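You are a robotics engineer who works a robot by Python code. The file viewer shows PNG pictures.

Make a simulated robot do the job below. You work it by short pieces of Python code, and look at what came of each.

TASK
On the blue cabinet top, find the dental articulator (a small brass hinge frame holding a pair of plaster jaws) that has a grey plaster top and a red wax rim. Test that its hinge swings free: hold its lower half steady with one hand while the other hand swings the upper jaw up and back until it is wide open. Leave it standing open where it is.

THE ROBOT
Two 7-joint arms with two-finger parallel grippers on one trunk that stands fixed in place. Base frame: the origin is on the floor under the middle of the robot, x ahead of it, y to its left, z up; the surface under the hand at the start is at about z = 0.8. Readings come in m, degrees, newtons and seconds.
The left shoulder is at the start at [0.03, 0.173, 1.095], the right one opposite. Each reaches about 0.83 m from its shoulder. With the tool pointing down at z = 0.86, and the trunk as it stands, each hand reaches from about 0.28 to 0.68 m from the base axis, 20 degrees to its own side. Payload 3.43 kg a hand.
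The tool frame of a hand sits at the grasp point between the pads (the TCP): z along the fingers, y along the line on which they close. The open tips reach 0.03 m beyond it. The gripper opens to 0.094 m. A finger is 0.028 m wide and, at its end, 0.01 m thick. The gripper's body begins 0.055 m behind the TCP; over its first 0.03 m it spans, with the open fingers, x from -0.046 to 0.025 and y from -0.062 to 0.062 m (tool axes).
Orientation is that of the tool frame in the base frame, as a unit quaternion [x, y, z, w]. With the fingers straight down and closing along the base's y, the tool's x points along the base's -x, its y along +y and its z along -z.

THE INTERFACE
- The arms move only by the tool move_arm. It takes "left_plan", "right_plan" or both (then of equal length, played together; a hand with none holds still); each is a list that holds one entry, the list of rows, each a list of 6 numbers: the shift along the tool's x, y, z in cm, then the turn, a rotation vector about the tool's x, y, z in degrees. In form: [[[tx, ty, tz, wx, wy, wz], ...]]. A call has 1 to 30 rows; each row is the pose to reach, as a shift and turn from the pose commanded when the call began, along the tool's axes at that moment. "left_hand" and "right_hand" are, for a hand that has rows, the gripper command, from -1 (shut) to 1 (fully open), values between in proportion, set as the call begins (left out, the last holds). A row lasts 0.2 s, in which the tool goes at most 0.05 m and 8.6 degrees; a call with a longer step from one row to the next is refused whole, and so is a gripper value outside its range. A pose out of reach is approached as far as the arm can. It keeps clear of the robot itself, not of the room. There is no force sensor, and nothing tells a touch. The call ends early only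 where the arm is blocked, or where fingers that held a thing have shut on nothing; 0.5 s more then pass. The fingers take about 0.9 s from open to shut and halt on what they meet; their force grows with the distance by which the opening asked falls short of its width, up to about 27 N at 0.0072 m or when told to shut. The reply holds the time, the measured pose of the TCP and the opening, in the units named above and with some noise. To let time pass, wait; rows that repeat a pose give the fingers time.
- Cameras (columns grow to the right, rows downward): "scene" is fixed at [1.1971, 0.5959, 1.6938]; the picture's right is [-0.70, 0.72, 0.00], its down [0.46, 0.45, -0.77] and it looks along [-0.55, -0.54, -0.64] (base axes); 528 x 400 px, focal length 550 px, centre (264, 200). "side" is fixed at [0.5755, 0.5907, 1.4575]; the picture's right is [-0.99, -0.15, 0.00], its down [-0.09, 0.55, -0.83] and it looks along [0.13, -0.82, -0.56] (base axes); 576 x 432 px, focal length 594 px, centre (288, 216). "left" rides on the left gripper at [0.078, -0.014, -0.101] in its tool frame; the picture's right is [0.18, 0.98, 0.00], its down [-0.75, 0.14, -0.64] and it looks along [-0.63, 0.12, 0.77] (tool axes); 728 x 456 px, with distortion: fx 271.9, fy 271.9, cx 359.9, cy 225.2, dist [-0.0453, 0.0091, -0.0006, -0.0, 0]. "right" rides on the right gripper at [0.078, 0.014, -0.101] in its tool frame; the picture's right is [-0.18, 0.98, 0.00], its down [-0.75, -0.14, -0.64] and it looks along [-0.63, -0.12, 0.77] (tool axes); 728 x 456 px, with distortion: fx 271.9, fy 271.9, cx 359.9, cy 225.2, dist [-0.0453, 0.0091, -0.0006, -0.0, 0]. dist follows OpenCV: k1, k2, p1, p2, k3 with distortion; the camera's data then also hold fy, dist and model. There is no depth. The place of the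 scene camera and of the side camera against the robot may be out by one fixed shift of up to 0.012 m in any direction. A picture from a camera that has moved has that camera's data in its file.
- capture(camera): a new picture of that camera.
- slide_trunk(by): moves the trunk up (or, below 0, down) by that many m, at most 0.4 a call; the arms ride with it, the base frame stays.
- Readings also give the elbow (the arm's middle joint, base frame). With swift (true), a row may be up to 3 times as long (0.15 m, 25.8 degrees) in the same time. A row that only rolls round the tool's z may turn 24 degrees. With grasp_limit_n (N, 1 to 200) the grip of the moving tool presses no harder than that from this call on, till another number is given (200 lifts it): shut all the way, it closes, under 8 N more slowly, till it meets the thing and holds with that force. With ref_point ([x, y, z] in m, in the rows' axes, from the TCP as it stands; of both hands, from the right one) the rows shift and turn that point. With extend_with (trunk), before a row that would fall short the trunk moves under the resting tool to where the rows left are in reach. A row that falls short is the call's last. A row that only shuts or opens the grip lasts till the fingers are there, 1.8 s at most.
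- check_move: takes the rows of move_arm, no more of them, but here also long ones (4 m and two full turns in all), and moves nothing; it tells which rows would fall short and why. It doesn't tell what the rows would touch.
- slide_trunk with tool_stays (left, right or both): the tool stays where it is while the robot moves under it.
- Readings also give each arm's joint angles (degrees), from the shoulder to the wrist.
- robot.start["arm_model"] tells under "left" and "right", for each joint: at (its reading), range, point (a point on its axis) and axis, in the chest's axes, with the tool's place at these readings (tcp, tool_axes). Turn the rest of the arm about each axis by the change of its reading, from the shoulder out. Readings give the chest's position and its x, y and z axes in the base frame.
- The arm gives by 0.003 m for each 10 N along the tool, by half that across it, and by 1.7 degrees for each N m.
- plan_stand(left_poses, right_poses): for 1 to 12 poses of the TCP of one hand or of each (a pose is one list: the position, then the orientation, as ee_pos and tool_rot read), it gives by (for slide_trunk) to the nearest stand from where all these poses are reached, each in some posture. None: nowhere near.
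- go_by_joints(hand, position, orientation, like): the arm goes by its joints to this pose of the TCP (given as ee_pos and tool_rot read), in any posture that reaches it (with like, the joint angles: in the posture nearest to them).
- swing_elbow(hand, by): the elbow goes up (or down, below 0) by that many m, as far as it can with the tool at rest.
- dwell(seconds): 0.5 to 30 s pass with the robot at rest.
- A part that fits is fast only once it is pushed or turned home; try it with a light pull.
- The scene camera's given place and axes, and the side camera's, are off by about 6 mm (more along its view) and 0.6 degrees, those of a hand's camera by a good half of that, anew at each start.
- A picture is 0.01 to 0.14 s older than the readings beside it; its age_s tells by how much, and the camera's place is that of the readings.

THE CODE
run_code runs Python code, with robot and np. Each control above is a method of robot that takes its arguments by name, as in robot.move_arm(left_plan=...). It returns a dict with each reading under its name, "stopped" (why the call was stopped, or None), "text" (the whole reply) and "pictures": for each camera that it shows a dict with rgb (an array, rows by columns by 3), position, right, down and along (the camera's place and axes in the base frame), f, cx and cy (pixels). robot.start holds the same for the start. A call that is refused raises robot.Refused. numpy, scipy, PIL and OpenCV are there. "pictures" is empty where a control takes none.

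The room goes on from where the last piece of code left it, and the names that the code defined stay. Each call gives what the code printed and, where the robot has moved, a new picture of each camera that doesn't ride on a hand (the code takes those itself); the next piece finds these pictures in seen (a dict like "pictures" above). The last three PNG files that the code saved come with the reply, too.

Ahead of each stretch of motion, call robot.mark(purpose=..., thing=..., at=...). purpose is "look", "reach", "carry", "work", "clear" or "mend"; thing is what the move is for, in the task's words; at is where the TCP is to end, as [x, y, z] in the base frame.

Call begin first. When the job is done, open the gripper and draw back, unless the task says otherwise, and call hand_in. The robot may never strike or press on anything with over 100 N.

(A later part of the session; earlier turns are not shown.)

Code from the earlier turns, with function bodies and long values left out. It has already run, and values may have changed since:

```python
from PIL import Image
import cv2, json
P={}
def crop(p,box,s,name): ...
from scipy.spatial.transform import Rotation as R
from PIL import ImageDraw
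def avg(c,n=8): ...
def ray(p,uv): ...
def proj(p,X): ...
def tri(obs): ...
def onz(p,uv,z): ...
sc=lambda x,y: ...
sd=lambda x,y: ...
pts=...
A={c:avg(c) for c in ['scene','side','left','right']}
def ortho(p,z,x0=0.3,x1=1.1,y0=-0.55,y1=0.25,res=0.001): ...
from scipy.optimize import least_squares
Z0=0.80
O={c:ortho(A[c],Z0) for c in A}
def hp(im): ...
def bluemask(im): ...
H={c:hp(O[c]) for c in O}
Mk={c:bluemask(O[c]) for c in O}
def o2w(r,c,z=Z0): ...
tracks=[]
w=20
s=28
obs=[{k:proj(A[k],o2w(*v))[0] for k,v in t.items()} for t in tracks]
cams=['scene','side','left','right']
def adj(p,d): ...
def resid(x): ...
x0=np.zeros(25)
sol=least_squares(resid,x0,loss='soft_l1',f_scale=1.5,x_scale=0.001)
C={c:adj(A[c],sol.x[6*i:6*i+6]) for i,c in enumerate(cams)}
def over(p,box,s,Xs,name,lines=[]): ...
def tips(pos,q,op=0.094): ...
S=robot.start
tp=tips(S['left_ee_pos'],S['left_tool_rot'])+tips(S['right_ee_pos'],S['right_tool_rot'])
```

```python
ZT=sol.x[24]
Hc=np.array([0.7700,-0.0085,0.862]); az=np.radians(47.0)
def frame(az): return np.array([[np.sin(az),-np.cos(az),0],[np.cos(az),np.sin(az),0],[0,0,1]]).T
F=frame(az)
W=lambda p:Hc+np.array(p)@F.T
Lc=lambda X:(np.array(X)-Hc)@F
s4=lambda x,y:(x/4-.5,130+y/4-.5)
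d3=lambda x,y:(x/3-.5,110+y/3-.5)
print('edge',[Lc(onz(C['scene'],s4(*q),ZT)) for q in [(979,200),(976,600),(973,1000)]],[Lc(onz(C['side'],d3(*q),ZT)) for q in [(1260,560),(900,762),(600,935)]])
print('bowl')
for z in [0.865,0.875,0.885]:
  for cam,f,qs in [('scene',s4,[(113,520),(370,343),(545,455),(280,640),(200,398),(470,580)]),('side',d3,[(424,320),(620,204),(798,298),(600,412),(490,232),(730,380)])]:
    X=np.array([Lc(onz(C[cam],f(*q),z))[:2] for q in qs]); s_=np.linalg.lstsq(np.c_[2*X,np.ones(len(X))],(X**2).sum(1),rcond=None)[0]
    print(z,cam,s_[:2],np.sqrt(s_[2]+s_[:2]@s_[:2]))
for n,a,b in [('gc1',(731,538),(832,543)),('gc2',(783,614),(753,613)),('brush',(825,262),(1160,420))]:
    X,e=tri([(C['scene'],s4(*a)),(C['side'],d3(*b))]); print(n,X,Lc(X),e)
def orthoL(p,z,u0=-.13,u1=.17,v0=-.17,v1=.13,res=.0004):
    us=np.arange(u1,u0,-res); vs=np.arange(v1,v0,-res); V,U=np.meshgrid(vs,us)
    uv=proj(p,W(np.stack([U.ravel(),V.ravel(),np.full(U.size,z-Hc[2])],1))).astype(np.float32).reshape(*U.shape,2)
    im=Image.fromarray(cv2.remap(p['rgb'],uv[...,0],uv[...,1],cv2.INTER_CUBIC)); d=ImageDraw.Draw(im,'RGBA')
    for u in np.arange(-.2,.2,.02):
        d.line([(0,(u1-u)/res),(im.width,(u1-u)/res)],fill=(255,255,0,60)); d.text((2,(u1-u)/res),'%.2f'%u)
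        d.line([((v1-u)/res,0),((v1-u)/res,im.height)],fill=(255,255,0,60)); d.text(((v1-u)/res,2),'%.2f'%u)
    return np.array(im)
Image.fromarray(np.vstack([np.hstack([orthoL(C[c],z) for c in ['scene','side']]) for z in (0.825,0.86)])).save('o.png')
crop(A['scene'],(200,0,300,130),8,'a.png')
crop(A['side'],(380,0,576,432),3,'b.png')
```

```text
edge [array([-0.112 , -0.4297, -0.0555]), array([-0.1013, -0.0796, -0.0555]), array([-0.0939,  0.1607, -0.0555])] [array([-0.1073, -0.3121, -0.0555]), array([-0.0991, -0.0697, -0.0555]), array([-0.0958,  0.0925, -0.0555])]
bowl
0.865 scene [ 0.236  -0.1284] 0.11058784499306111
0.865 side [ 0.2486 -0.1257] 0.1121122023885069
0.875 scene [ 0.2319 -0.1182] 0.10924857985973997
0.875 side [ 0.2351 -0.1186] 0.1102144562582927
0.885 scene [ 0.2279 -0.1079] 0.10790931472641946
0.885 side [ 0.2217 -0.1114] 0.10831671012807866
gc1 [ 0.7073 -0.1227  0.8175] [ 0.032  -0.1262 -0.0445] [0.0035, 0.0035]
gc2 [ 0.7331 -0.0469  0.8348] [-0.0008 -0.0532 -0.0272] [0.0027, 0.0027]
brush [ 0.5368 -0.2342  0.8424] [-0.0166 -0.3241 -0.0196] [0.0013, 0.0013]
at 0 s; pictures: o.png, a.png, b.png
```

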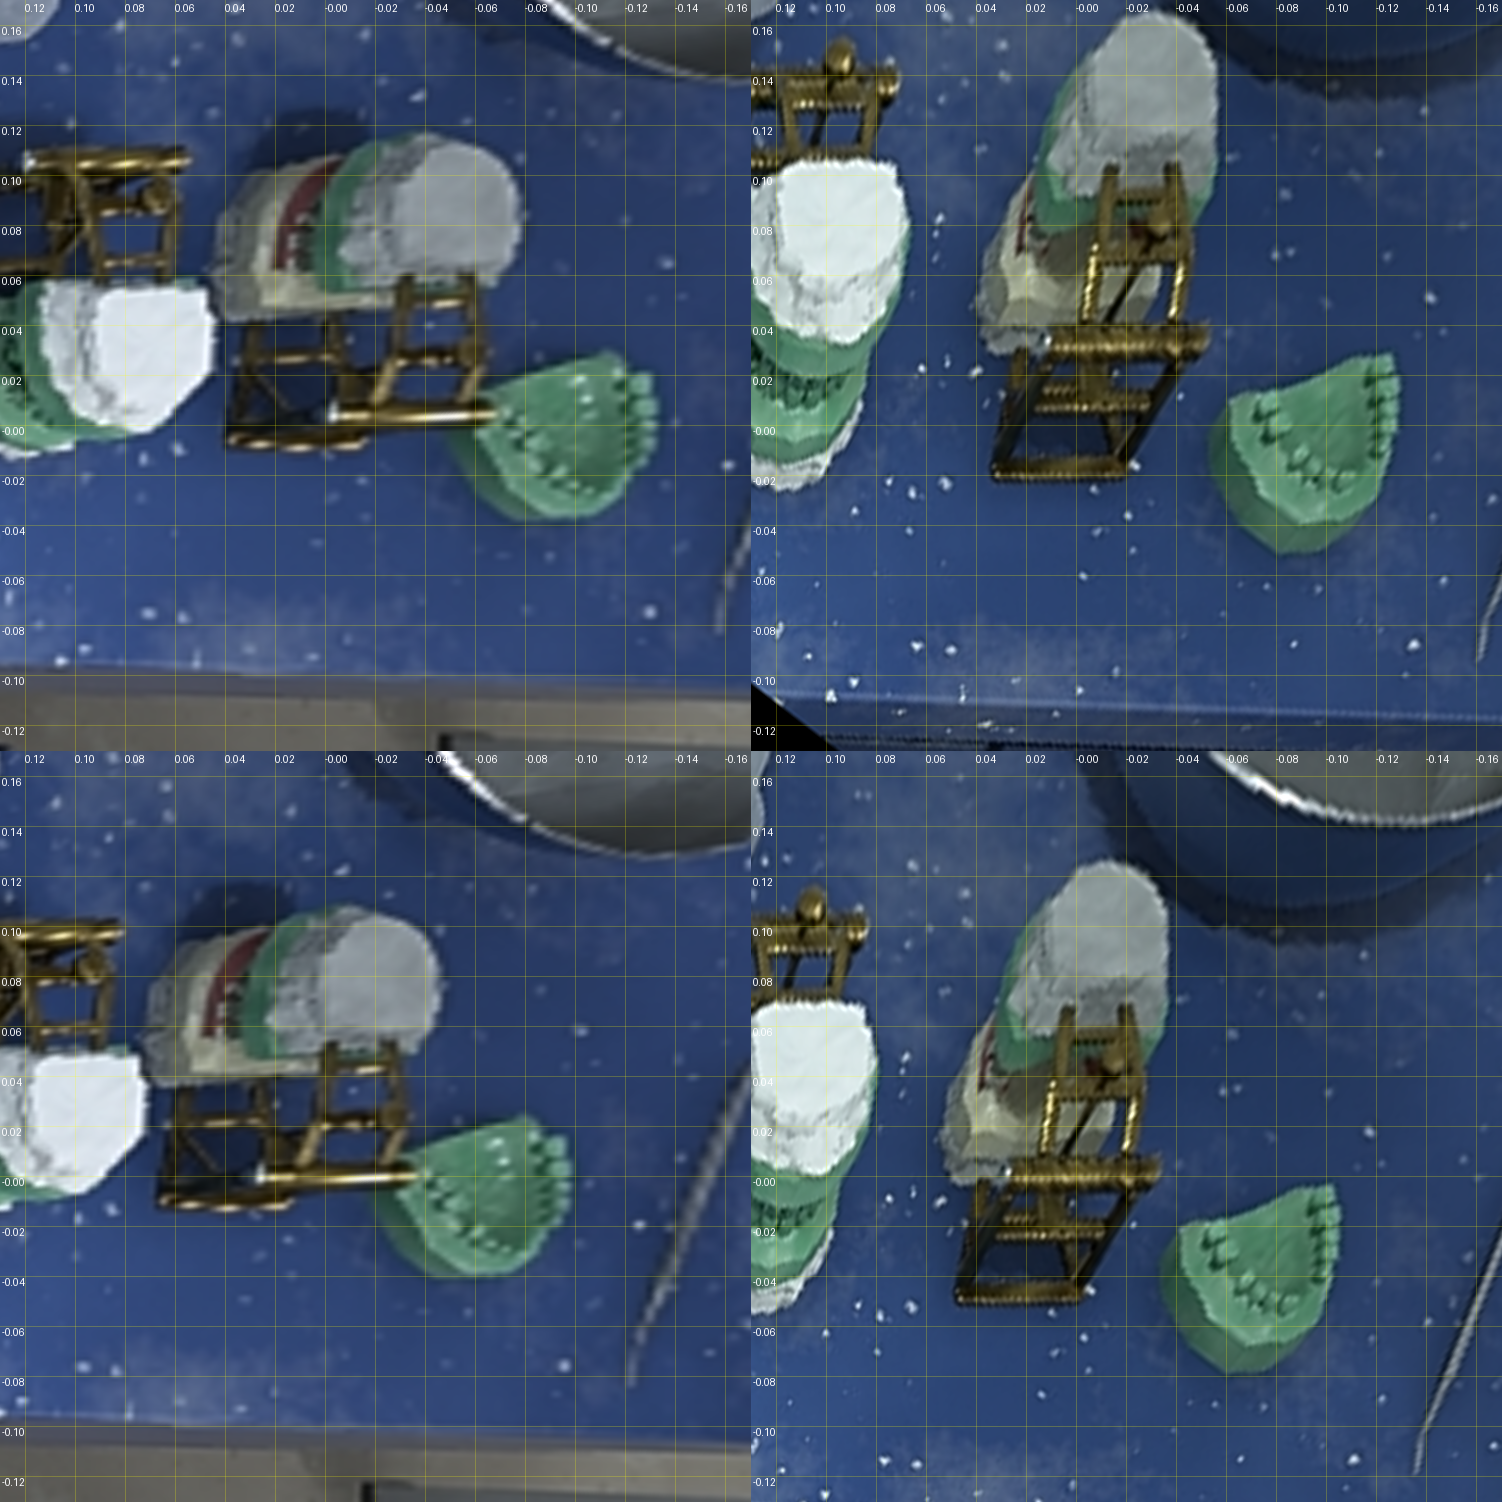

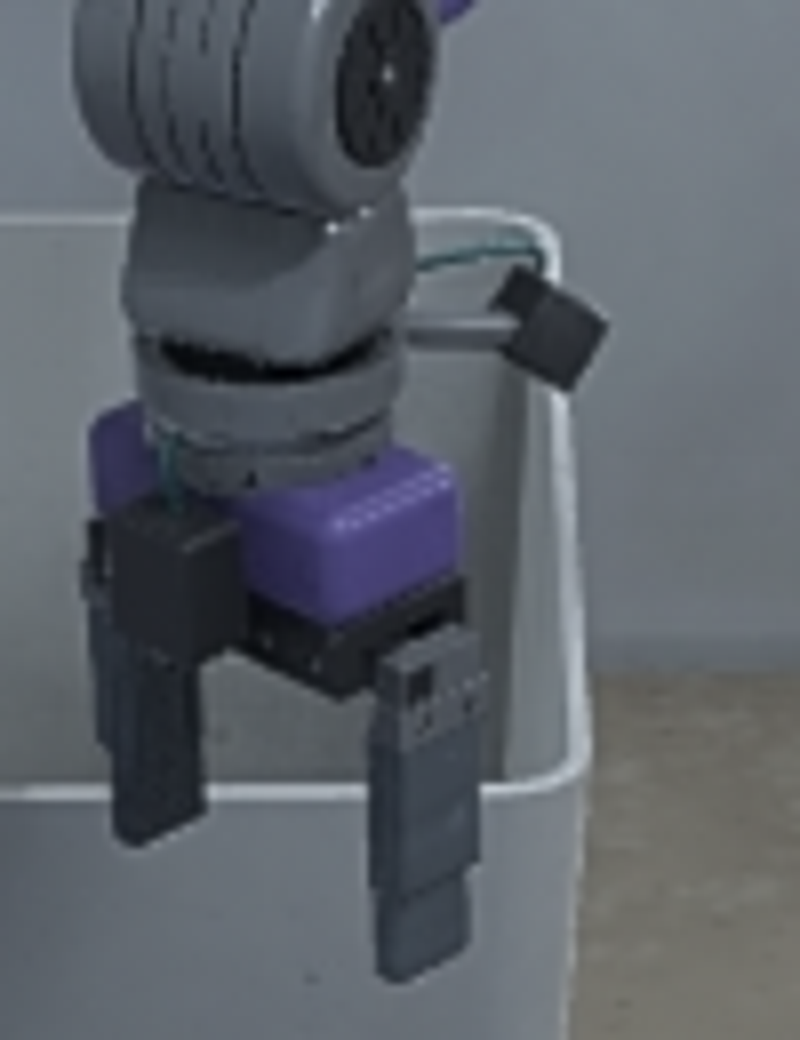

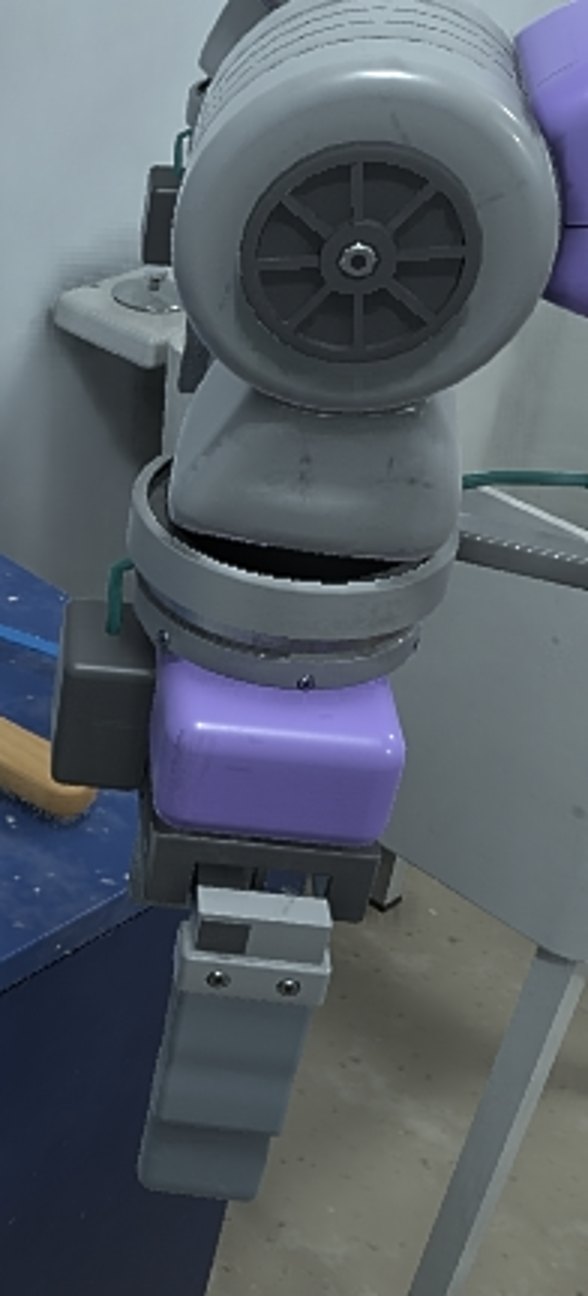

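```python
AM=robot.start['arm_model']
def fk(hand,q,cz,full=False):
    m=AM[hand]; Rm=np.eye(3); t=np.zeros(3); pts=[];axs=[]
    for i in range(7):
        a=np.array(m['axis'][i]);a=a/np.linalg.norm(a); p=np.array(m['point'][i])
        pts.append(Rm@p+t+[0,0,cz]);axs.append(Rm@a)
        Ri=R.from_rotvec(a*np.radians(q[i]-m['at'][i])).as_matrix()
        t=Rm@(p-Ri@p)+t; Rm=Rm@Ri
    pos=Rm@np.array(m['tcp'])+t+[0,0,cz]; M=Rm@np.array(m['tool_axes']).T
    return (pos,M,np.array(pts),np.array(axs)) if full else (pos,M)
def ik(hand,pos,M,cz,q0,it=60):
    q=np.array(q0,float); rg=np.array(AM[hand]['range'])
    for i in range(it):
        p,Mq,pts,axs=fk(hand,q,cz,True)
        e=np.r_[pos-p,0.2*R.from_matrix(M@Mq.T).as_rotvec()]
        if np.linalg.norm(e)<1e-4: break
        J=np.vstack([np.cross(axs,p-pts).T,0.2*axs.T])
        dq=np.degrees(J.T@np.linalg.solve(J@J.T+2e-4*np.eye(6),e))
        dq*=min(1,15/abs(dq).max())
        q=np.clip(q+dq,rg[:,0],rg[:,1])
    return q,np.linalg.norm(e)
def tool(azd,pitch,camup=True,roll=0):
    a,p=np.radians([azd,pitch]); z=np.array([np.cos(a)*np.cos(p),np.sin(a)*np.cos(p),-np.sin(p)])
    y=np.array([-np.sin(a),np.cos(a),0])*(-1 if camup else 1); x=np.cross(y,z)
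    return np.c_[x,y,z]@R.from_rotvec([0,0,np.radians(roll)]).as_matrix()
def swing(pos,M,al):
    r=R.from_rotvec(-F[:,1]*np.radians(al)); return Hc+r.apply(pos-Hc), r.as_matrix()@M
for e in [2,10,20,30,40]:
    q=np.array(AM['right']['at']);q[3]=e; _,_,p_,_=fk('right',q,0,True); print(e,np.linalg.norm(p_[5]-p_[1]))
pose=lambda p,M:[float(v) for v in np.r_[p,R.from_matrix(M).as_quat()]]
for tipv in [0.0,-0.008]:
 for pitch in [10,20]:
  for azd in [44,40,36,32]:
    M=tool(azd,pitch); tip=W([0.074,tipv,-0.006]); p=tip-0.03*M[:,2]
    wr=p-0.205*M[:,2]
    r=robot.plan_stand(right_poses=[pose(*swing(p,M,a)) for a in (0,30,60,90,115)])
    print(tipv,pitch,azd,wr,np.linalg.norm(wr[:2]-[.03,-.1734]),'end wrist',swing(wr,M,115)[0],r['text'][:160])
for cu in [True,False]:
    M=tool(-43,15,cu); p=W([-0.022,0,-0.026]); print(robot.plan_stand(left_poses=[pose(p,M)])['text'])
```

```text
2 0.6211248795921457
10 0.6238078092048421
20 0.622894273727631
30 0.6172476203980481
40 0.6069110320104694
0.0 10 44 [ 0.6576 -0.2197  0.8968] 0.6293512989302641 end wrist [ 0.5702 -0.1382  0.9034] by: None
0.0 10 40 [ 0.6468 -0.2077  0.8968] 0.6177891206306513 end wrist [ 0.5761 -0.1418  0.8888] by: None
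0.0 10 36 [ 0.6369 -0.195   0.8968] 0.6072737409796204 end wrist [ 0.5828 -0.1445  0.8743] by: None
0.0 10 32 [ 0.6279 -0.1816  0.8968] 0.597912881631578 end wrist [ 0.5901 -0.1464  0.8601] by: None
0.0 20 44 [ 0.6653 -0.2124  0.9364] 0.6364639996187326 end wrist [ 0.551  -0.1058  0.8872] by: None
0.0 20 40 [ 0.655  -0.2009  0.9364] 0.6255616224489954 end wrist [ 0.5567 -0.1093  0.8732] by: None
0.0 20 36 [ 0.6455 -0.1888  0.9364] 0.6156585751130859 end wrist [ 0.563  -0.1119  0.8594] by: None
0.0 20 32 [ 0.6368 -0.176   0.9364] 0.6068531291971213 end wrist [ 0.57   -0.1137  0.8458] by: None
-0.008 10 44 [ 0.6522 -0.2256  0.8968] 0.6243720011039897 end wrist [ 0.5647 -0.144   0.9034] by: None
-0.008 10 40 [ 0.6414 -0.2136  0.8968] 0.6126974864047106 end wrist [ 0.5707 -0.1476  0.8888] by: None
-0.008 10 36 [ 0.6314 -0.2008  0.8968] 0.6020596126320049 end wrist [ 0.5773 -0.1504  0.8743] by: None
-0.008 10 32 [ 0.6224 -0.1875  0.8968] 0.5925673417456676 end wrist [ 0.5847 -0.1523  0.8601] by: -0.2
-0.008 20 44 [ 0.6598 -0.2182  0.9364] 0.6314066523935926 end wrist [ 0.5455 -0.1117  0.8872] by: None
-0.008 20 40 [ 0.6495 -0.2068  0.9364] 0.6203980877459229 end wrist [ 0.5512 -0.1151  0.8732] by: None
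-0.008 20 36 [ 0.64   -0.1946  0.9364] 0.610379673257901 end wrist [ 0.5576 -0.1177  0.8594] by: None
-0.008 20 32 [ 0.6314 -0.1818  0.9364] 0.6014508359812313 end wrist [ 0.5646 -0.1195  0.8458] by: None
by: -0.2
by: -0.2
at 0 s; pictures: scene, side
```

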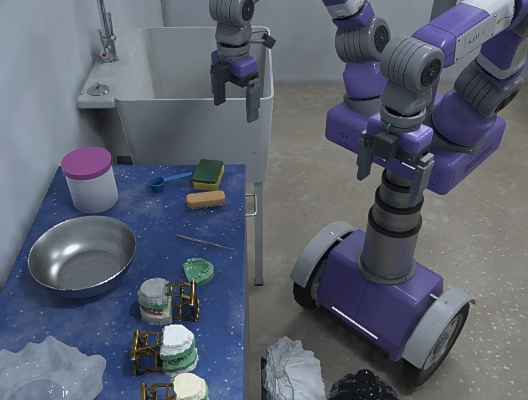

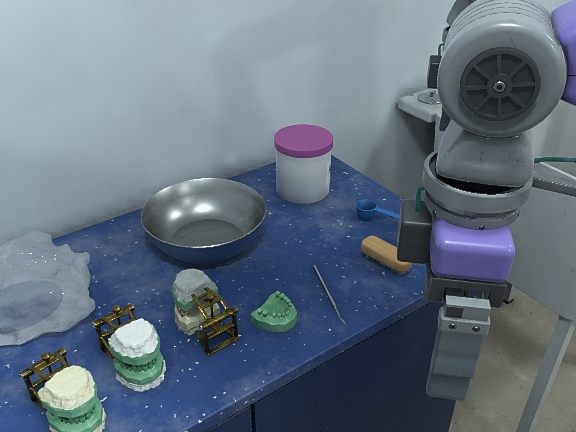

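```python
def rel(p0,M0,p,M):
    return [float(v) for v in np.r_[M0.T@(np.array(p)-p0)*100,np.degrees(R.from_matrix(M0.T@M).as_rotvec())]]
cur={h:(np.array(S[h+'_ee_pos']),R.from_quat(S[h+'_tool_rot']).as_matrix()) for h in ['left','right']}
for d in [0.59,0.60,0.605,0.61,0.615,0.62,0.625]:
    M=tool(35,10,False); p=np.array([0.03+d,-0.1734,1.095])+0.205*M[:,2]
    r=robot.check_move(right_plan=[[rel(*cur['right'],p,M)]])
    print(d,r['text'],'|',robot.plan_stand(right_poses=[pose(p,M)])['text'])
print({k:v for k,v in r.items() if k!='pictures'})
```

```text
0.59 every row is in reach | by: 0.0
0.6 every row is in reach | by: None
0.605 every row is in reach | by: None
0.61 every row is in reach | by: None
0.615 every row is in reach | by: None
0.62 every row is in reach | by: None
0.625 every row is in reach | by: None
{'stopped': None, 'text': 'every row is in reach', 'every row is in reach': ''}
at 0 s; pictures: scene, side
```

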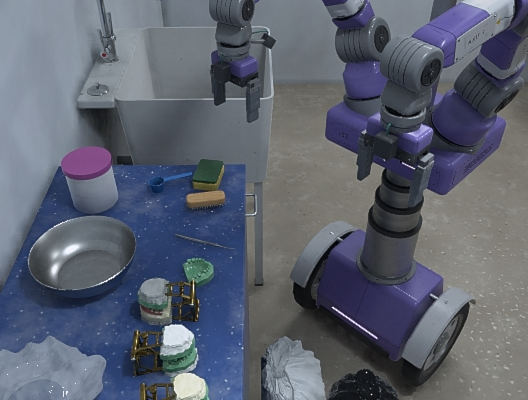

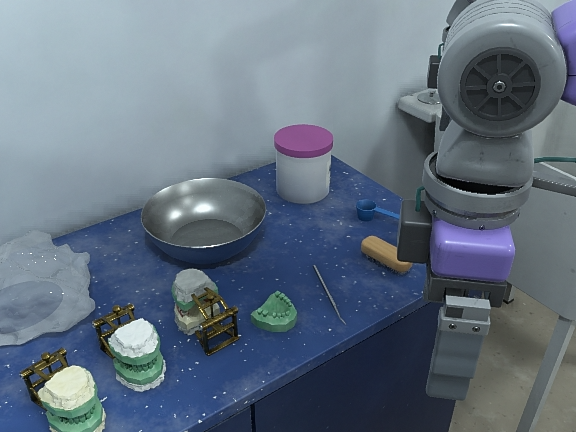

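```python
for d in [0.63,0.635,0.645]:
    M=tool(35,10,False); p=np.array([0.03+d,-0.1734,1.095])+0.205*M[:,2]
    print(d,robot.check_move(right_plan=[[rel(*cur['right'],p,M)]])['text'])
cz=0.92
Mg=tool(39,10); pg=W([0.074,-0.004,-0.006])-0.03*Mg[:,2]
for sgn in (1,-1):
    q=np.array(AM['right']['at']); p0,M0=fk('right',q,cz)
    pre=pg-0.07*Mg[:,2]+[0,0,0.02]
    path=[(p0+(pre-p0)*t,tool(39*t,90-80*t,False,sgn*180*t)) for t in np.linspace(0,1,11)[1:]]+[(pre+(pg-pre)*t,Mg) for t in (.5,1)]+[swing(pg,Mg,a) for a in range(15,136,15)]
    print('sgn',sgn)
    for p,M in path:
        q,e=ik('right',p,M,cz,q); print(q.round(),round(e,4),fk('right',q,cz,True)[2][3])
```

```text
0.63 right hand would fall short: row 1 (row 1: the arm is stretched; short by 0.007 m and 1.0 degrees; no clear posture reaches the last pose from here; with extend_with the robot looks for a place from which the rows are in reach)
0.635 right hand would fall short: row 1 (row 1: the arm is stretched; short by 0.013 m and 3.0 degrees; no clear posture reaches the last pose from here; with extend_with the robot looks for a place from which the rows are in reach)
0.645 right hand would fall short: row 1 (row 1: the arm is stretched; short by 0.024 m and 5.0 degrees; no clear posture reaches the last pose from here; with extend_with the robot looks for a place from which the rows are in reach)
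sgn 1
[ -8.  22.  -1.  93. -23.  61.  30.] 0.0001 [ 0.184  -0.2524  1.1943]
[ -9.  23.  -4.  94. -23.  51.  44.] 0.0 [ 0.1861 -0.2488  1.1941]
[-10.  24.  -6.  95. -21.  41.  57.] 0.0 [ 0.1906 -0.2462  1.1923]
[-10.  25.  -7.  95. -16.  31.  67.] 0.0001 [ 0.1983 -0.2456  1.1877]
[-6. 28. -5. 94. -8. 21. 73.] 0.0 [ 0.21   -0.2502  1.1786]
[ 2. 31.  3. 92.  4. 14. 74.] 0.0 [ 0.2256 -0.2663  1.1615]
[14. 36. 18. 89. 14.  9. 72.] 0.0 [ 0.244  -0.2949  1.1313]
[25. 45. 33. 84. 21.  7. 72.] 0.0 [ 0.2638 -0.3253  1.0857]
[30. 55. 45. 76. 26.  9. 73.] 0.0 [ 0.284  -0.3415  1.0316]
[30. 65. 50. 64. 31. 16. 78.] 0.0 [ 0.305  -0.3336  0.9828]
[23. 71. 46. 53. 30. 19. 80.] 0.0 [ 0.3271 -0.2957  0.9645]
[14. 78. 40. 35. 29. 26. 85.] 0.0 [ 0.3466 -0.2415  0.9379]
[18. 77. 48. 42. 27. 19. 67.] 0.0 [ 0.3422 -0.2579  0.9441]
[21. 77. 57. 48. 23. 13. 49.] 0.0 [ 0.3378 -0.2736  0.9409]
[25. 79. 67. 54. 17.  7. 34.] 0.0001 [ 0.3338 -0.2866  0.9288]
[27. 82. 75. 59.  8.  4. 20.] 0.0 [ 0.3306 -0.2949  0.9113]
[29. 86. 81. 64. -1.  2.  9.] 0.0001 [ 0.3277 -0.2991  0.8919]
[ 31.  90.  86.  67. -11.   1.  -2.] 0.0001 [ 0.3248 -0.2998  0.8721]
[ 32.  94.  89.  70. -21.   3. -12.] 0.0 [ 0.3217 -0.2977  0.8518]
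[ 33.  98.  93.  71. -30.   6. -22.] 0.0 [ 0.3182 -0.2928  0.831 ]
[ 33. 102.  97.  71. -38.  10. -33.] 0.0001 [ 0.3141 -0.2851  0.8104]
sgn -1
[ -3.  22.   5.  93. -25.  61.  -4.] 0.0 [ 0.1851 -0.2604  1.1913]
[ -0.  23.   9.  94. -29.  53. -24.] 0.0 [ 0.1883 -0.2654  1.1877]
[  4.  24.  13.  95. -32.  43. -43.] 0.0 [ 0.1936 -0.2724  1.182 ]
[  9.  26.  17.  95. -36.  34. -63.] 0.0 [ 0.2019 -0.2819  1.1728]
[ 14.  29.  23.  94. -40.  26. -83.] 0.0 [ 0.2134 -0.2949  1.1583]
[  21.   34.   30.   92.  -45.   18. -103.] 0.0 [ 0.2283 -0.3123  1.1359]
[  28.   41.   40.   89.  -52.   13. -123.] 0.0001 [ 0.2459 -0.3339  1.1013]
[  35.   52.   52.   84.  -61.   11. -145.] 0.0 [ 0.2652 -0.3574  1.0464]
[  41.   71.   74.   76.  -75.   19. -172.] 0.0001 [ 0.2862 -0.3699  0.9508]
[  37.   96.  107.   65.  -90.   35. -172.] 0.133 [ 0.3083 -0.321   0.8426]
[  29.   99.  112.   54.  -90.   36. -172.] 0.1616 [ 0.326  -0.2806  0.8419]
[  19.  101.  121.   39.  -90.   37. -172.] 0.2051 [ 0.3419 -0.2316  0.8529]
[  22.  100.  114.   45.  -90.   31. -172.] 0.2289 [ 0.3386 -0.2454  0.8509]
[  25.   97.  106.   52.  -90.   24. -172.] 0.2482 [ 0.3348 -0.2625  0.8538]
[  23.   75.   57.   54. -130.  -10. -172.] 0.0001 [ 0.334  -0.2832  0.9469]
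[  27.   82.   73.   59. -158.   -4. -172.] 0.0001 [ 0.3306 -0.295   0.9147]
[  29.   86.   80.   64. -164.   -2. -172.] 0.0561 [ 0.3278 -0.2993  0.8938]
[  31.   89.   85.   67. -164.   -1. -172.] 0.1258 [ 0.325  -0.3003  0.8745]
[  32.   93.   88.   69. -164.   -3. -172.] 0.1933 [ 0.3222 -0.2985  0.8555]
[  32.   97.   92.   68. -164.  -10. -172.] 0.2604 [ 0.3199 -0.2932  0.8376]
[  31.   99.   95.   61. -164.  -24. -172.] 0.3236 [ 0.3216 -0.2824  0.829 ]
at 0 s; pictures: scene, side
```

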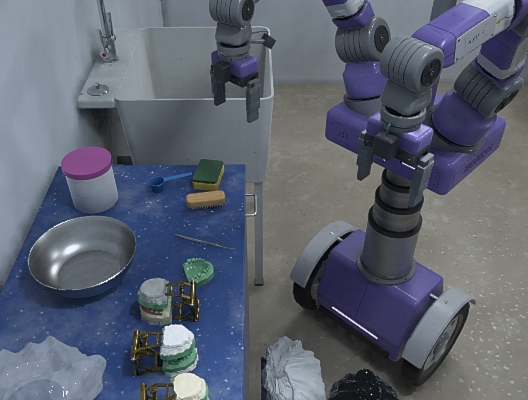

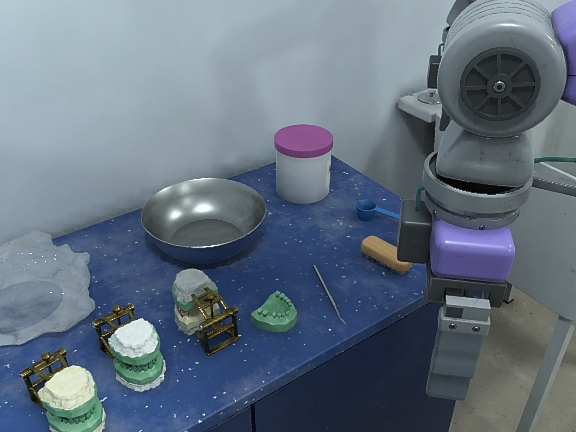

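```python
MgR=tool(39,10); pgR=W([0.075,-0.004,-0.006])-0.03*MgR[:,2]
MgL=tool(-43,10,False); pgL=W([-0.022,0,-0.025])
preR=pgR-0.05*MgR[:,2]+[0,0,0.008]; preL=pgL-0.04*MgL[:,2]+[0,0,0.005]
robot.mark(purpose='reach',thing='articulator with grey plaster top and red wax rim',at=preR.tolist())
r=robot.slide_trunk(by=-0.15); print(r['text'])
cur={h:(np.array(r[h+'_ee_pos']),R.from_quat(r[h+'_tool_rot']).as_matrix()) for h in ['left','right']}
def ease(n,k=3):
    v=np.minimum(np.minimum(np.arange(1,n+1),np.arange(n,0,-1))/k,1); return np.cumsum(v)/v.sum()
def box(x,y,z,n=5): return np.array(np.meshgrid(np.linspace(*x,n),np.linspace(*y,n),np.linspace(*z,n))).reshape(3,-1).T
def handpts(op,hand):
    s=1 if hand=='right' else -1
    return {'f+':box((-.014,.014),(op/2,op/2+.01),(-.055,.03)),'f-':box((-.014,.014),(-op/2-.01,-op/2),(-.055,.03)),
     'body':box((-.025,.025),(-max(.048,op/2+.015),max(.048,op/2+.015)),(-.11,-.055)),'box':box((-.046,-.02),(-.02,.02),(-.115,-.06)),
     'wrist':box((-.045,.045),(-.05,.05),(-.25,-.12)),'cam':box((.068,.105),(s*.014-.015,s*.014+.015),(-.13,-.09))}
ts=ease(25)
def pathTo(hand,p1,azd,pitch,roll,arc):
    p0,M0=cur[hand]; E=R.from_matrix(M0@tool(0,90,False).T).as_rotvec()
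    return [(p0+(p1-p0)*t+np.array([0,0,arc*np.sin(np.pi*t)]),R.from_rotvec(E*(1-t)).as_matrix()@tool(azd*t,90+(pitch-90)*t,False,roll*t)) for t in ts]
PR=pathTo('right',preR,39,10,180,0.025); PL=pathTo('left',preL,-43,10,0,0.0)
def rows(hand,path): return [[rel(*cur[hand],p,M) for p,M in path]]
for h,Pth in [('right',PR),('left',PL)]:
    prev=cur[h]
    for p,M in Pth:
        X=np.vstack([v@M.T+p for v in handpts(.094,h).values()]); L=Lc(X)
        cl=np.maximum(X[:,2]-ZT,-0.1-L[:,0]).min()
        print(h,Lc(p),round(cl,3),round(np.degrees(R.from_matrix(prev[1].T@M).magnitude()),1)); prev=(p,M)
print(rows('right',PR)[0][-1])
print(robot.check_move(left_plan=rows('left',PL),right_plan=rows('right',PR))['text'])
```

```text
t: 2.4
left_ee_pos: [0.5063, 0.2272, 0.9758]
left_tool_rot: [0.0, 1.0, 0.0, 0.001]
left_opening: 0.094
left_joint angles: [-4.8, 27.1, -1.7, 75.8, -19.6, 79.0, 7.4]
left_elbow: [0.208, 0.2521, 1.2028]
right_ee_pos: [0.4662, -0.1946, 0.9407]
right_tool_rot: [-0.001, 1.0, 0.001, 0.001]
right_opening: 0.094
right_joint angles: [-5.6, 22.0, 0.9, 92.3, -21.7, 69.4, 14.7]
right_elbow: [0.1836, -0.2567, 1.2183]
trunk travel left (down, up): [-0.062, 0.348]
chest position: [-0.0013, -0.0007, 0.945]
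chest axes: [[1.0, 0.0, 0.0], [0.0, 1.0, 0.0], [0.0, 0.0, 1.0]]
right [-0.093  -0.3395  0.0789] 0.104 2.4
right [-0.0883 -0.3319  0.0794] 0.104 4.7
right [-0.0814 -0.3206  0.08  ] 0.102 7.1
right [-0.0745 -0.3092  0.0805] 0.1 7.1
right [-0.0676 -0.2979  0.0808] 0.097 7.1
right [-0.0606 -0.2865  0.0808] 0.094 7.1
right [-0.0537 -0.2751  0.0806] 0.09 7.1
right [-0.0468 -0.2638  0.08  ] 0.086 7.2
right [-0.0399 -0.2524  0.0791] 0.081 7.2
right [-0.0329 -0.2411  0.0777] 0.077 7.3
right [-0.026  -0.2297  0.0759] 0.073 7.3
right [-0.0191 -0.2183  0.0736] 0.07 7.4
right [-0.0122 -0.207   0.0709] 0.065 7.5
right [-0.0052 -0.1956  0.0677] 0.06 7.5
right [ 0.0017 -0.1843  0.064 ] 0.056 7.6
right [ 0.0086 -0.1729  0.0599] 0.052 7.7
right [ 0.0156 -0.1615  0.0554] 0.049 7.8
right [ 0.0225 -0.1502  0.0505] 0.047 7.9
right [ 0.0294 -0.1388  0.0453] 0.045 8.0
right [ 0.0363 -0.1275  0.0398] 0.045 8.0
right [ 0.0433 -0.1161  0.034 ] 0.046 8.1
right [ 0.0502 -0.1047  0.0281] 0.047 8.2
right [ 0.0571 -0.0934  0.022 ] 0.045 8.3
right [ 0.0617 -0.0858  0.0179] 0.039 5.6
right [ 0.064  -0.082   0.0159] 0.037 2.8
left [-0.3494 -0.0074  0.112 ] 0.2 1.3
left [-0.3409 -0.0071  0.1083] 0.191 2.6
left [-0.3282 -0.0068  0.1028] 0.179 3.9
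left [-0.3155 -0.0065  0.0973] 0.166 3.9
left [-0.3028 -0.0062  0.0917] 0.153 3.9
left [-0.2901 -0.0058  0.0862] 0.14 3.9
left [-0.2774 -0.0055  0.0807] 0.127 3.9
left [-0.2647 -0.0052  0.0752] 0.114 3.9
left [-0.252  -0.0049  0.0697] 0.105 3.9
left [-0.2393 -0.0045  0.0642] 0.098 3.9
left [-0.2266 -0.0042  0.0586] 0.09 3.9
left [-0.2139 -0.0039  0.0531] 0.081 3.9
left [-0.2011 -0.0036  0.0476] 0.072 3.9
left [-0.1884 -0.0032  0.0421] 0.067 3.9
left [-0.1757 -0.0029  0.0366] 0.062 3.9
left [-0.163  -0.0026  0.0311] 0.057 3.9
left [-0.1503 -0.0023  0.0256] 0.053 3.9
left [-0.1376 -0.0019  0.02  ] 0.048 3.9
left [-0.1249 -0.0016  0.0145] 0.044 3.9
left [-0.1122 -0.0013  0.009 ] 0.04 3.9
left [-0.0995 -0.001   0.0035] 0.035 3.9
left [-0.0868 -0.0006 -0.002 ] 0.031 3.9
left [-0.0741 -0.0003 -0.0075] 0.027 3.9
left [-0.0656 -0.0001 -0.0112] 0.025 2.6
left [-0.0614 -0.     -0.0131] 0.023 1.3
[-29.473418692164127, 8.172813970418915, 6.356174843817753, -94.14156965613422, 33.212509333286235, 112.5024770633332]
every row is in reach
at 2 s; pictures: scene, side
```

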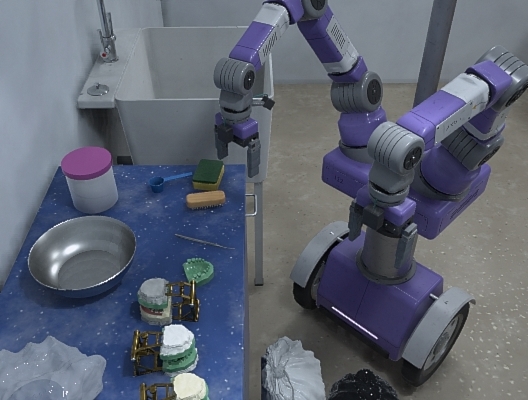

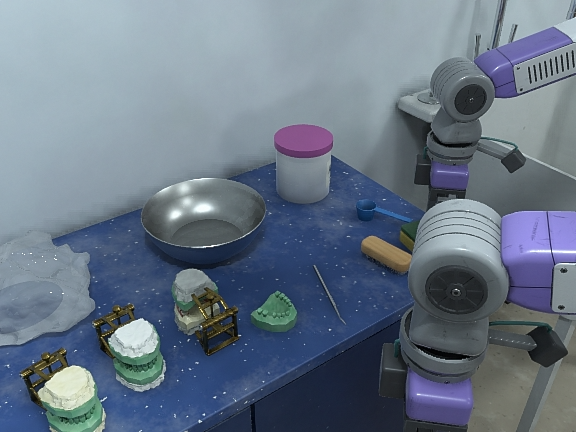

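```python
A2={c:avg(c) for c in cams}; S2=r
def dbox(L,lo,hi): return np.linalg.norm(np.maximum(np.maximum(np.array(lo)-L,L-np.array(hi)),0),axis=1).min()
def clear(h,p,M,op):
    X=np.vstack([v@M.T+p for v in handpts(op,h).values()]); L=Lc(X); L[:,2]=X[:,2]
    rb=np.linalg.norm(L[:,:2]-[.233,-.118],axis=1)-.11
    rg=np.linalg.norm(L[:,:2]-[.002,-.088],axis=1)-.042
    return dict(table=np.maximum(X[:,2]-ZT,-0.1-L[:,0]).min(),bowl=np.hypot(np.maximum(rb,0),np.maximum(L[:,2]-.878,0)).min(),
      green=np.hypot(np.maximum(rg,0),np.maximum(L[:,2]-.835,0)).min(),brush=dbox(L,(-.065,-.345,0),(.03,-.3,.845)),
      art=min(dbox(L,(-.005,-.033,0),(.045,.033,.89)),dbox(L,(.043,-.035,0),(.107,.035,.89))),white=dbox(L,(0,.07,0),(.11,.15,.89)))
for h,Pth in [('right',PR[2::2]+[(pgR,MgR)]),('left',PL[-1:]+[(pgL,MgL)])]:
    for p,M in Pth: print(h,{k:round(float(v),3) for k,v in clear(h,p,M,.074).items()})
Image.fromarray(np.vstack([A2['left']['rgb'],A2['right']['rgb']])).save('hands.png')
```

```text
right {'table': 0.102, 'bowl': 0.25, 'green': 0.182, 'brush': 0.066, 'art': 0.254, 'white': 0.353}
right {'table': 0.098, 'bowl': 0.218, 'green': 0.155, 'brush': 0.06, 'art': 0.222, 'white': 0.322}
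right {'table': 0.092, 'bowl': 0.189, 'green': 0.136, 'brush': 0.054, 'art': 0.195, 'white': 0.296}
right {'table': 0.086, 'bowl': 0.164, 'green': 0.122, 'brush': 0.051, 'art': 0.172, 'white': 0.273}
right {'table': 0.079, 'bowl': 0.141, 'green': 0.111, 'brush': 0.061, 'art': 0.148, 'white': 0.248}
right {'table': 0.072, 'bowl': 0.119, 'green': 0.095, 'brush': 0.079, 'art': 0.13, 'white': 0.228}
right {'table': 0.063, 'bowl': 0.098, 'green': 0.065, 'brush': 0.085, 'art': 0.114, 'white': 0.212}
right {'table': 0.056, 'bowl': 0.075, 'green': 0.039, 'brush': 0.085, 'art': 0.096, 'white': 0.195}
right {'table': 0.051, 'bowl': 0.051, 'green': 0.023, 'brush': 0.067, 'art': 0.075, 'white': 0.177}
right {'table': 0.05, 'bowl': 0.03, 'green': 0.021, 'brush': 0.056, 'art': 0.047, 'white': 0.15}
right {'table': 0.045, 'bowl': 0.019, 'green': 0.022, 'brush': 0.04, 'art': 0.022, 'white': 0.125}
right {'table': 0.037, 'bowl': 0.015, 'green': 0.024, 'brush': 0.026, 'art': 0.011, 'white': 0.114}
right {'table': 0.02, 'bowl': 0.01, 'green': 0.0, 'brush': 0.022, 'art': 0.0, 'white': 0.065}
left {'table': 0.023, 'bowl': 0.162, 'green': 0.012, 'brush': 0.253, 'art': 0.025, 'white': 0.037}
left {'table': 0.012, 'bowl': 0.124, 'green': 0.0, 'brush': 0.248, 'art': 0.004, 'white': 0.023}
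at 2 s; pictures: hands.png
```

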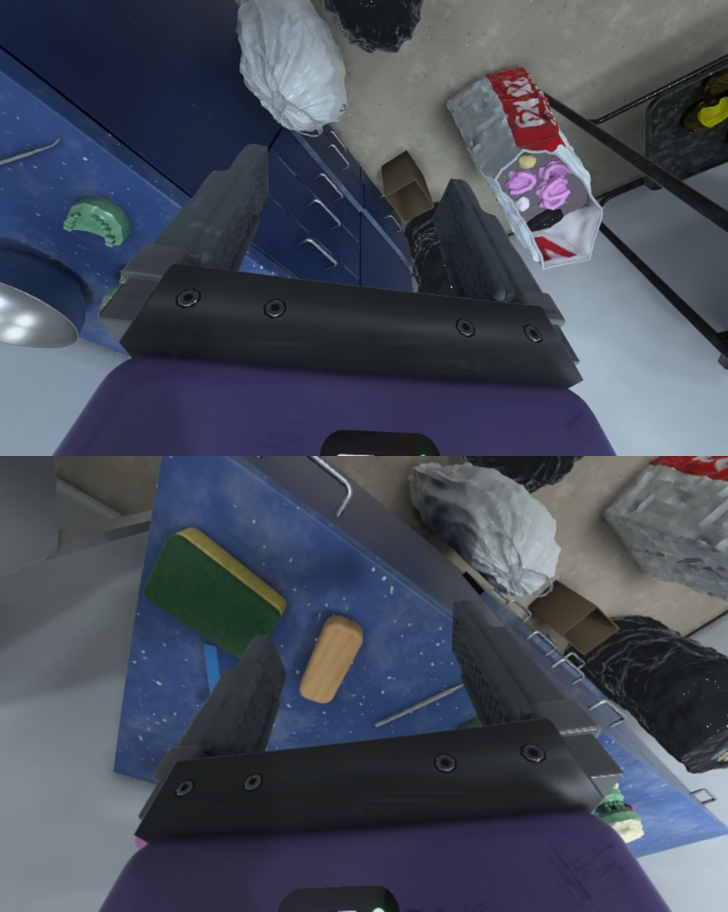

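```python
g=lambda op:float(2*op/0.094-1)
def go(left=None,right=None,**kw):
    a={}
    if left: a['left_plan']=rows('left',left)
    if right: a['right_plan']=rows('right',right)
    r=robot.move_arm(**a,**kw)
    if left: cur['left']=left[-1]
    if right: cur['right']=right[-1]
    print(r['text'],'\nstopped',r['stopped'])
    for h in ['left','right']:
        p,M=meas(r,h); print(h,'err uvw mm',(p-cur[h][0])@F*1000,'rot',np.degrees(R.from_matrix(M@cur[h][1].T).as_rotvec())@F)
    return r
meas=lambda r,h:(np.array(r[h+'_ee_pos']),R.from_quat(r[h+'_tool_rot']).as_matrix())
robot.mark(purpose='reach',thing='articulator with grey plaster top and red wax rim',at=preR.tolist())
r=go(PL,PR,left_hand=g(.074),right_hand=g(.074)); S3=r
A3={c:avg(c) for c in cams}
crop(A3['right'],(0,0,728,456),2,'r.png')
crop(A3['side'],(130,220,330,400),6,'sd.png')
crop(A3['scene'],(90,200,290,380),6,'sc.png')
```

```text
t: 7.6
left_ee_pos: [0.7234, 0.0336, 0.8471]
left_tool_rot: [0.283, 0.714, -0.236, 0.596]
left_opening: 0.0741
left_joint angles: [33.6, 85.8, 72.2, 69.3, -52.2, 9.6, -44.8]
left_elbow: [0.3164, 0.3187, 0.9042]
right_ee_pos: [0.7615, -0.1144, 0.8771]
right_tool_rot: [0.724, 0.256, 0.604, -0.213]
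right_opening: 0.0741
right_joint angles: [27.9, 72.5, 50.2, 56.8, 28.8, 17.6, 76.1]
right_elbow: [0.3222, -0.3141, 0.9755]
left joints allow a turn about the tool's z of: [140.0, -320.0]
right joints allow a turn about the tool's z of: [120.0, -310.0]
trunk travel left (down, up): [-0.062, 0.348]
chest position: [-0.0011, -0.0009, 0.9449]
chest axes: [[1.0, 0.0, -0.0003], [0.0, 1.0, 0.0002], [0.0003, -0.0002, 1.0]] 
stopped None
left err uvw mm [-1.4009 -0.9911 -1.8459] rot [ 0.0194  0.3016 -0.2269]
right err uvw mm [ 1.9718 -1.2294 -0.7919] rot [-0.3465  0.0013 -0.0932]
at 8 s; pictures: scene, side, r.png, sd.png, sc.png
```

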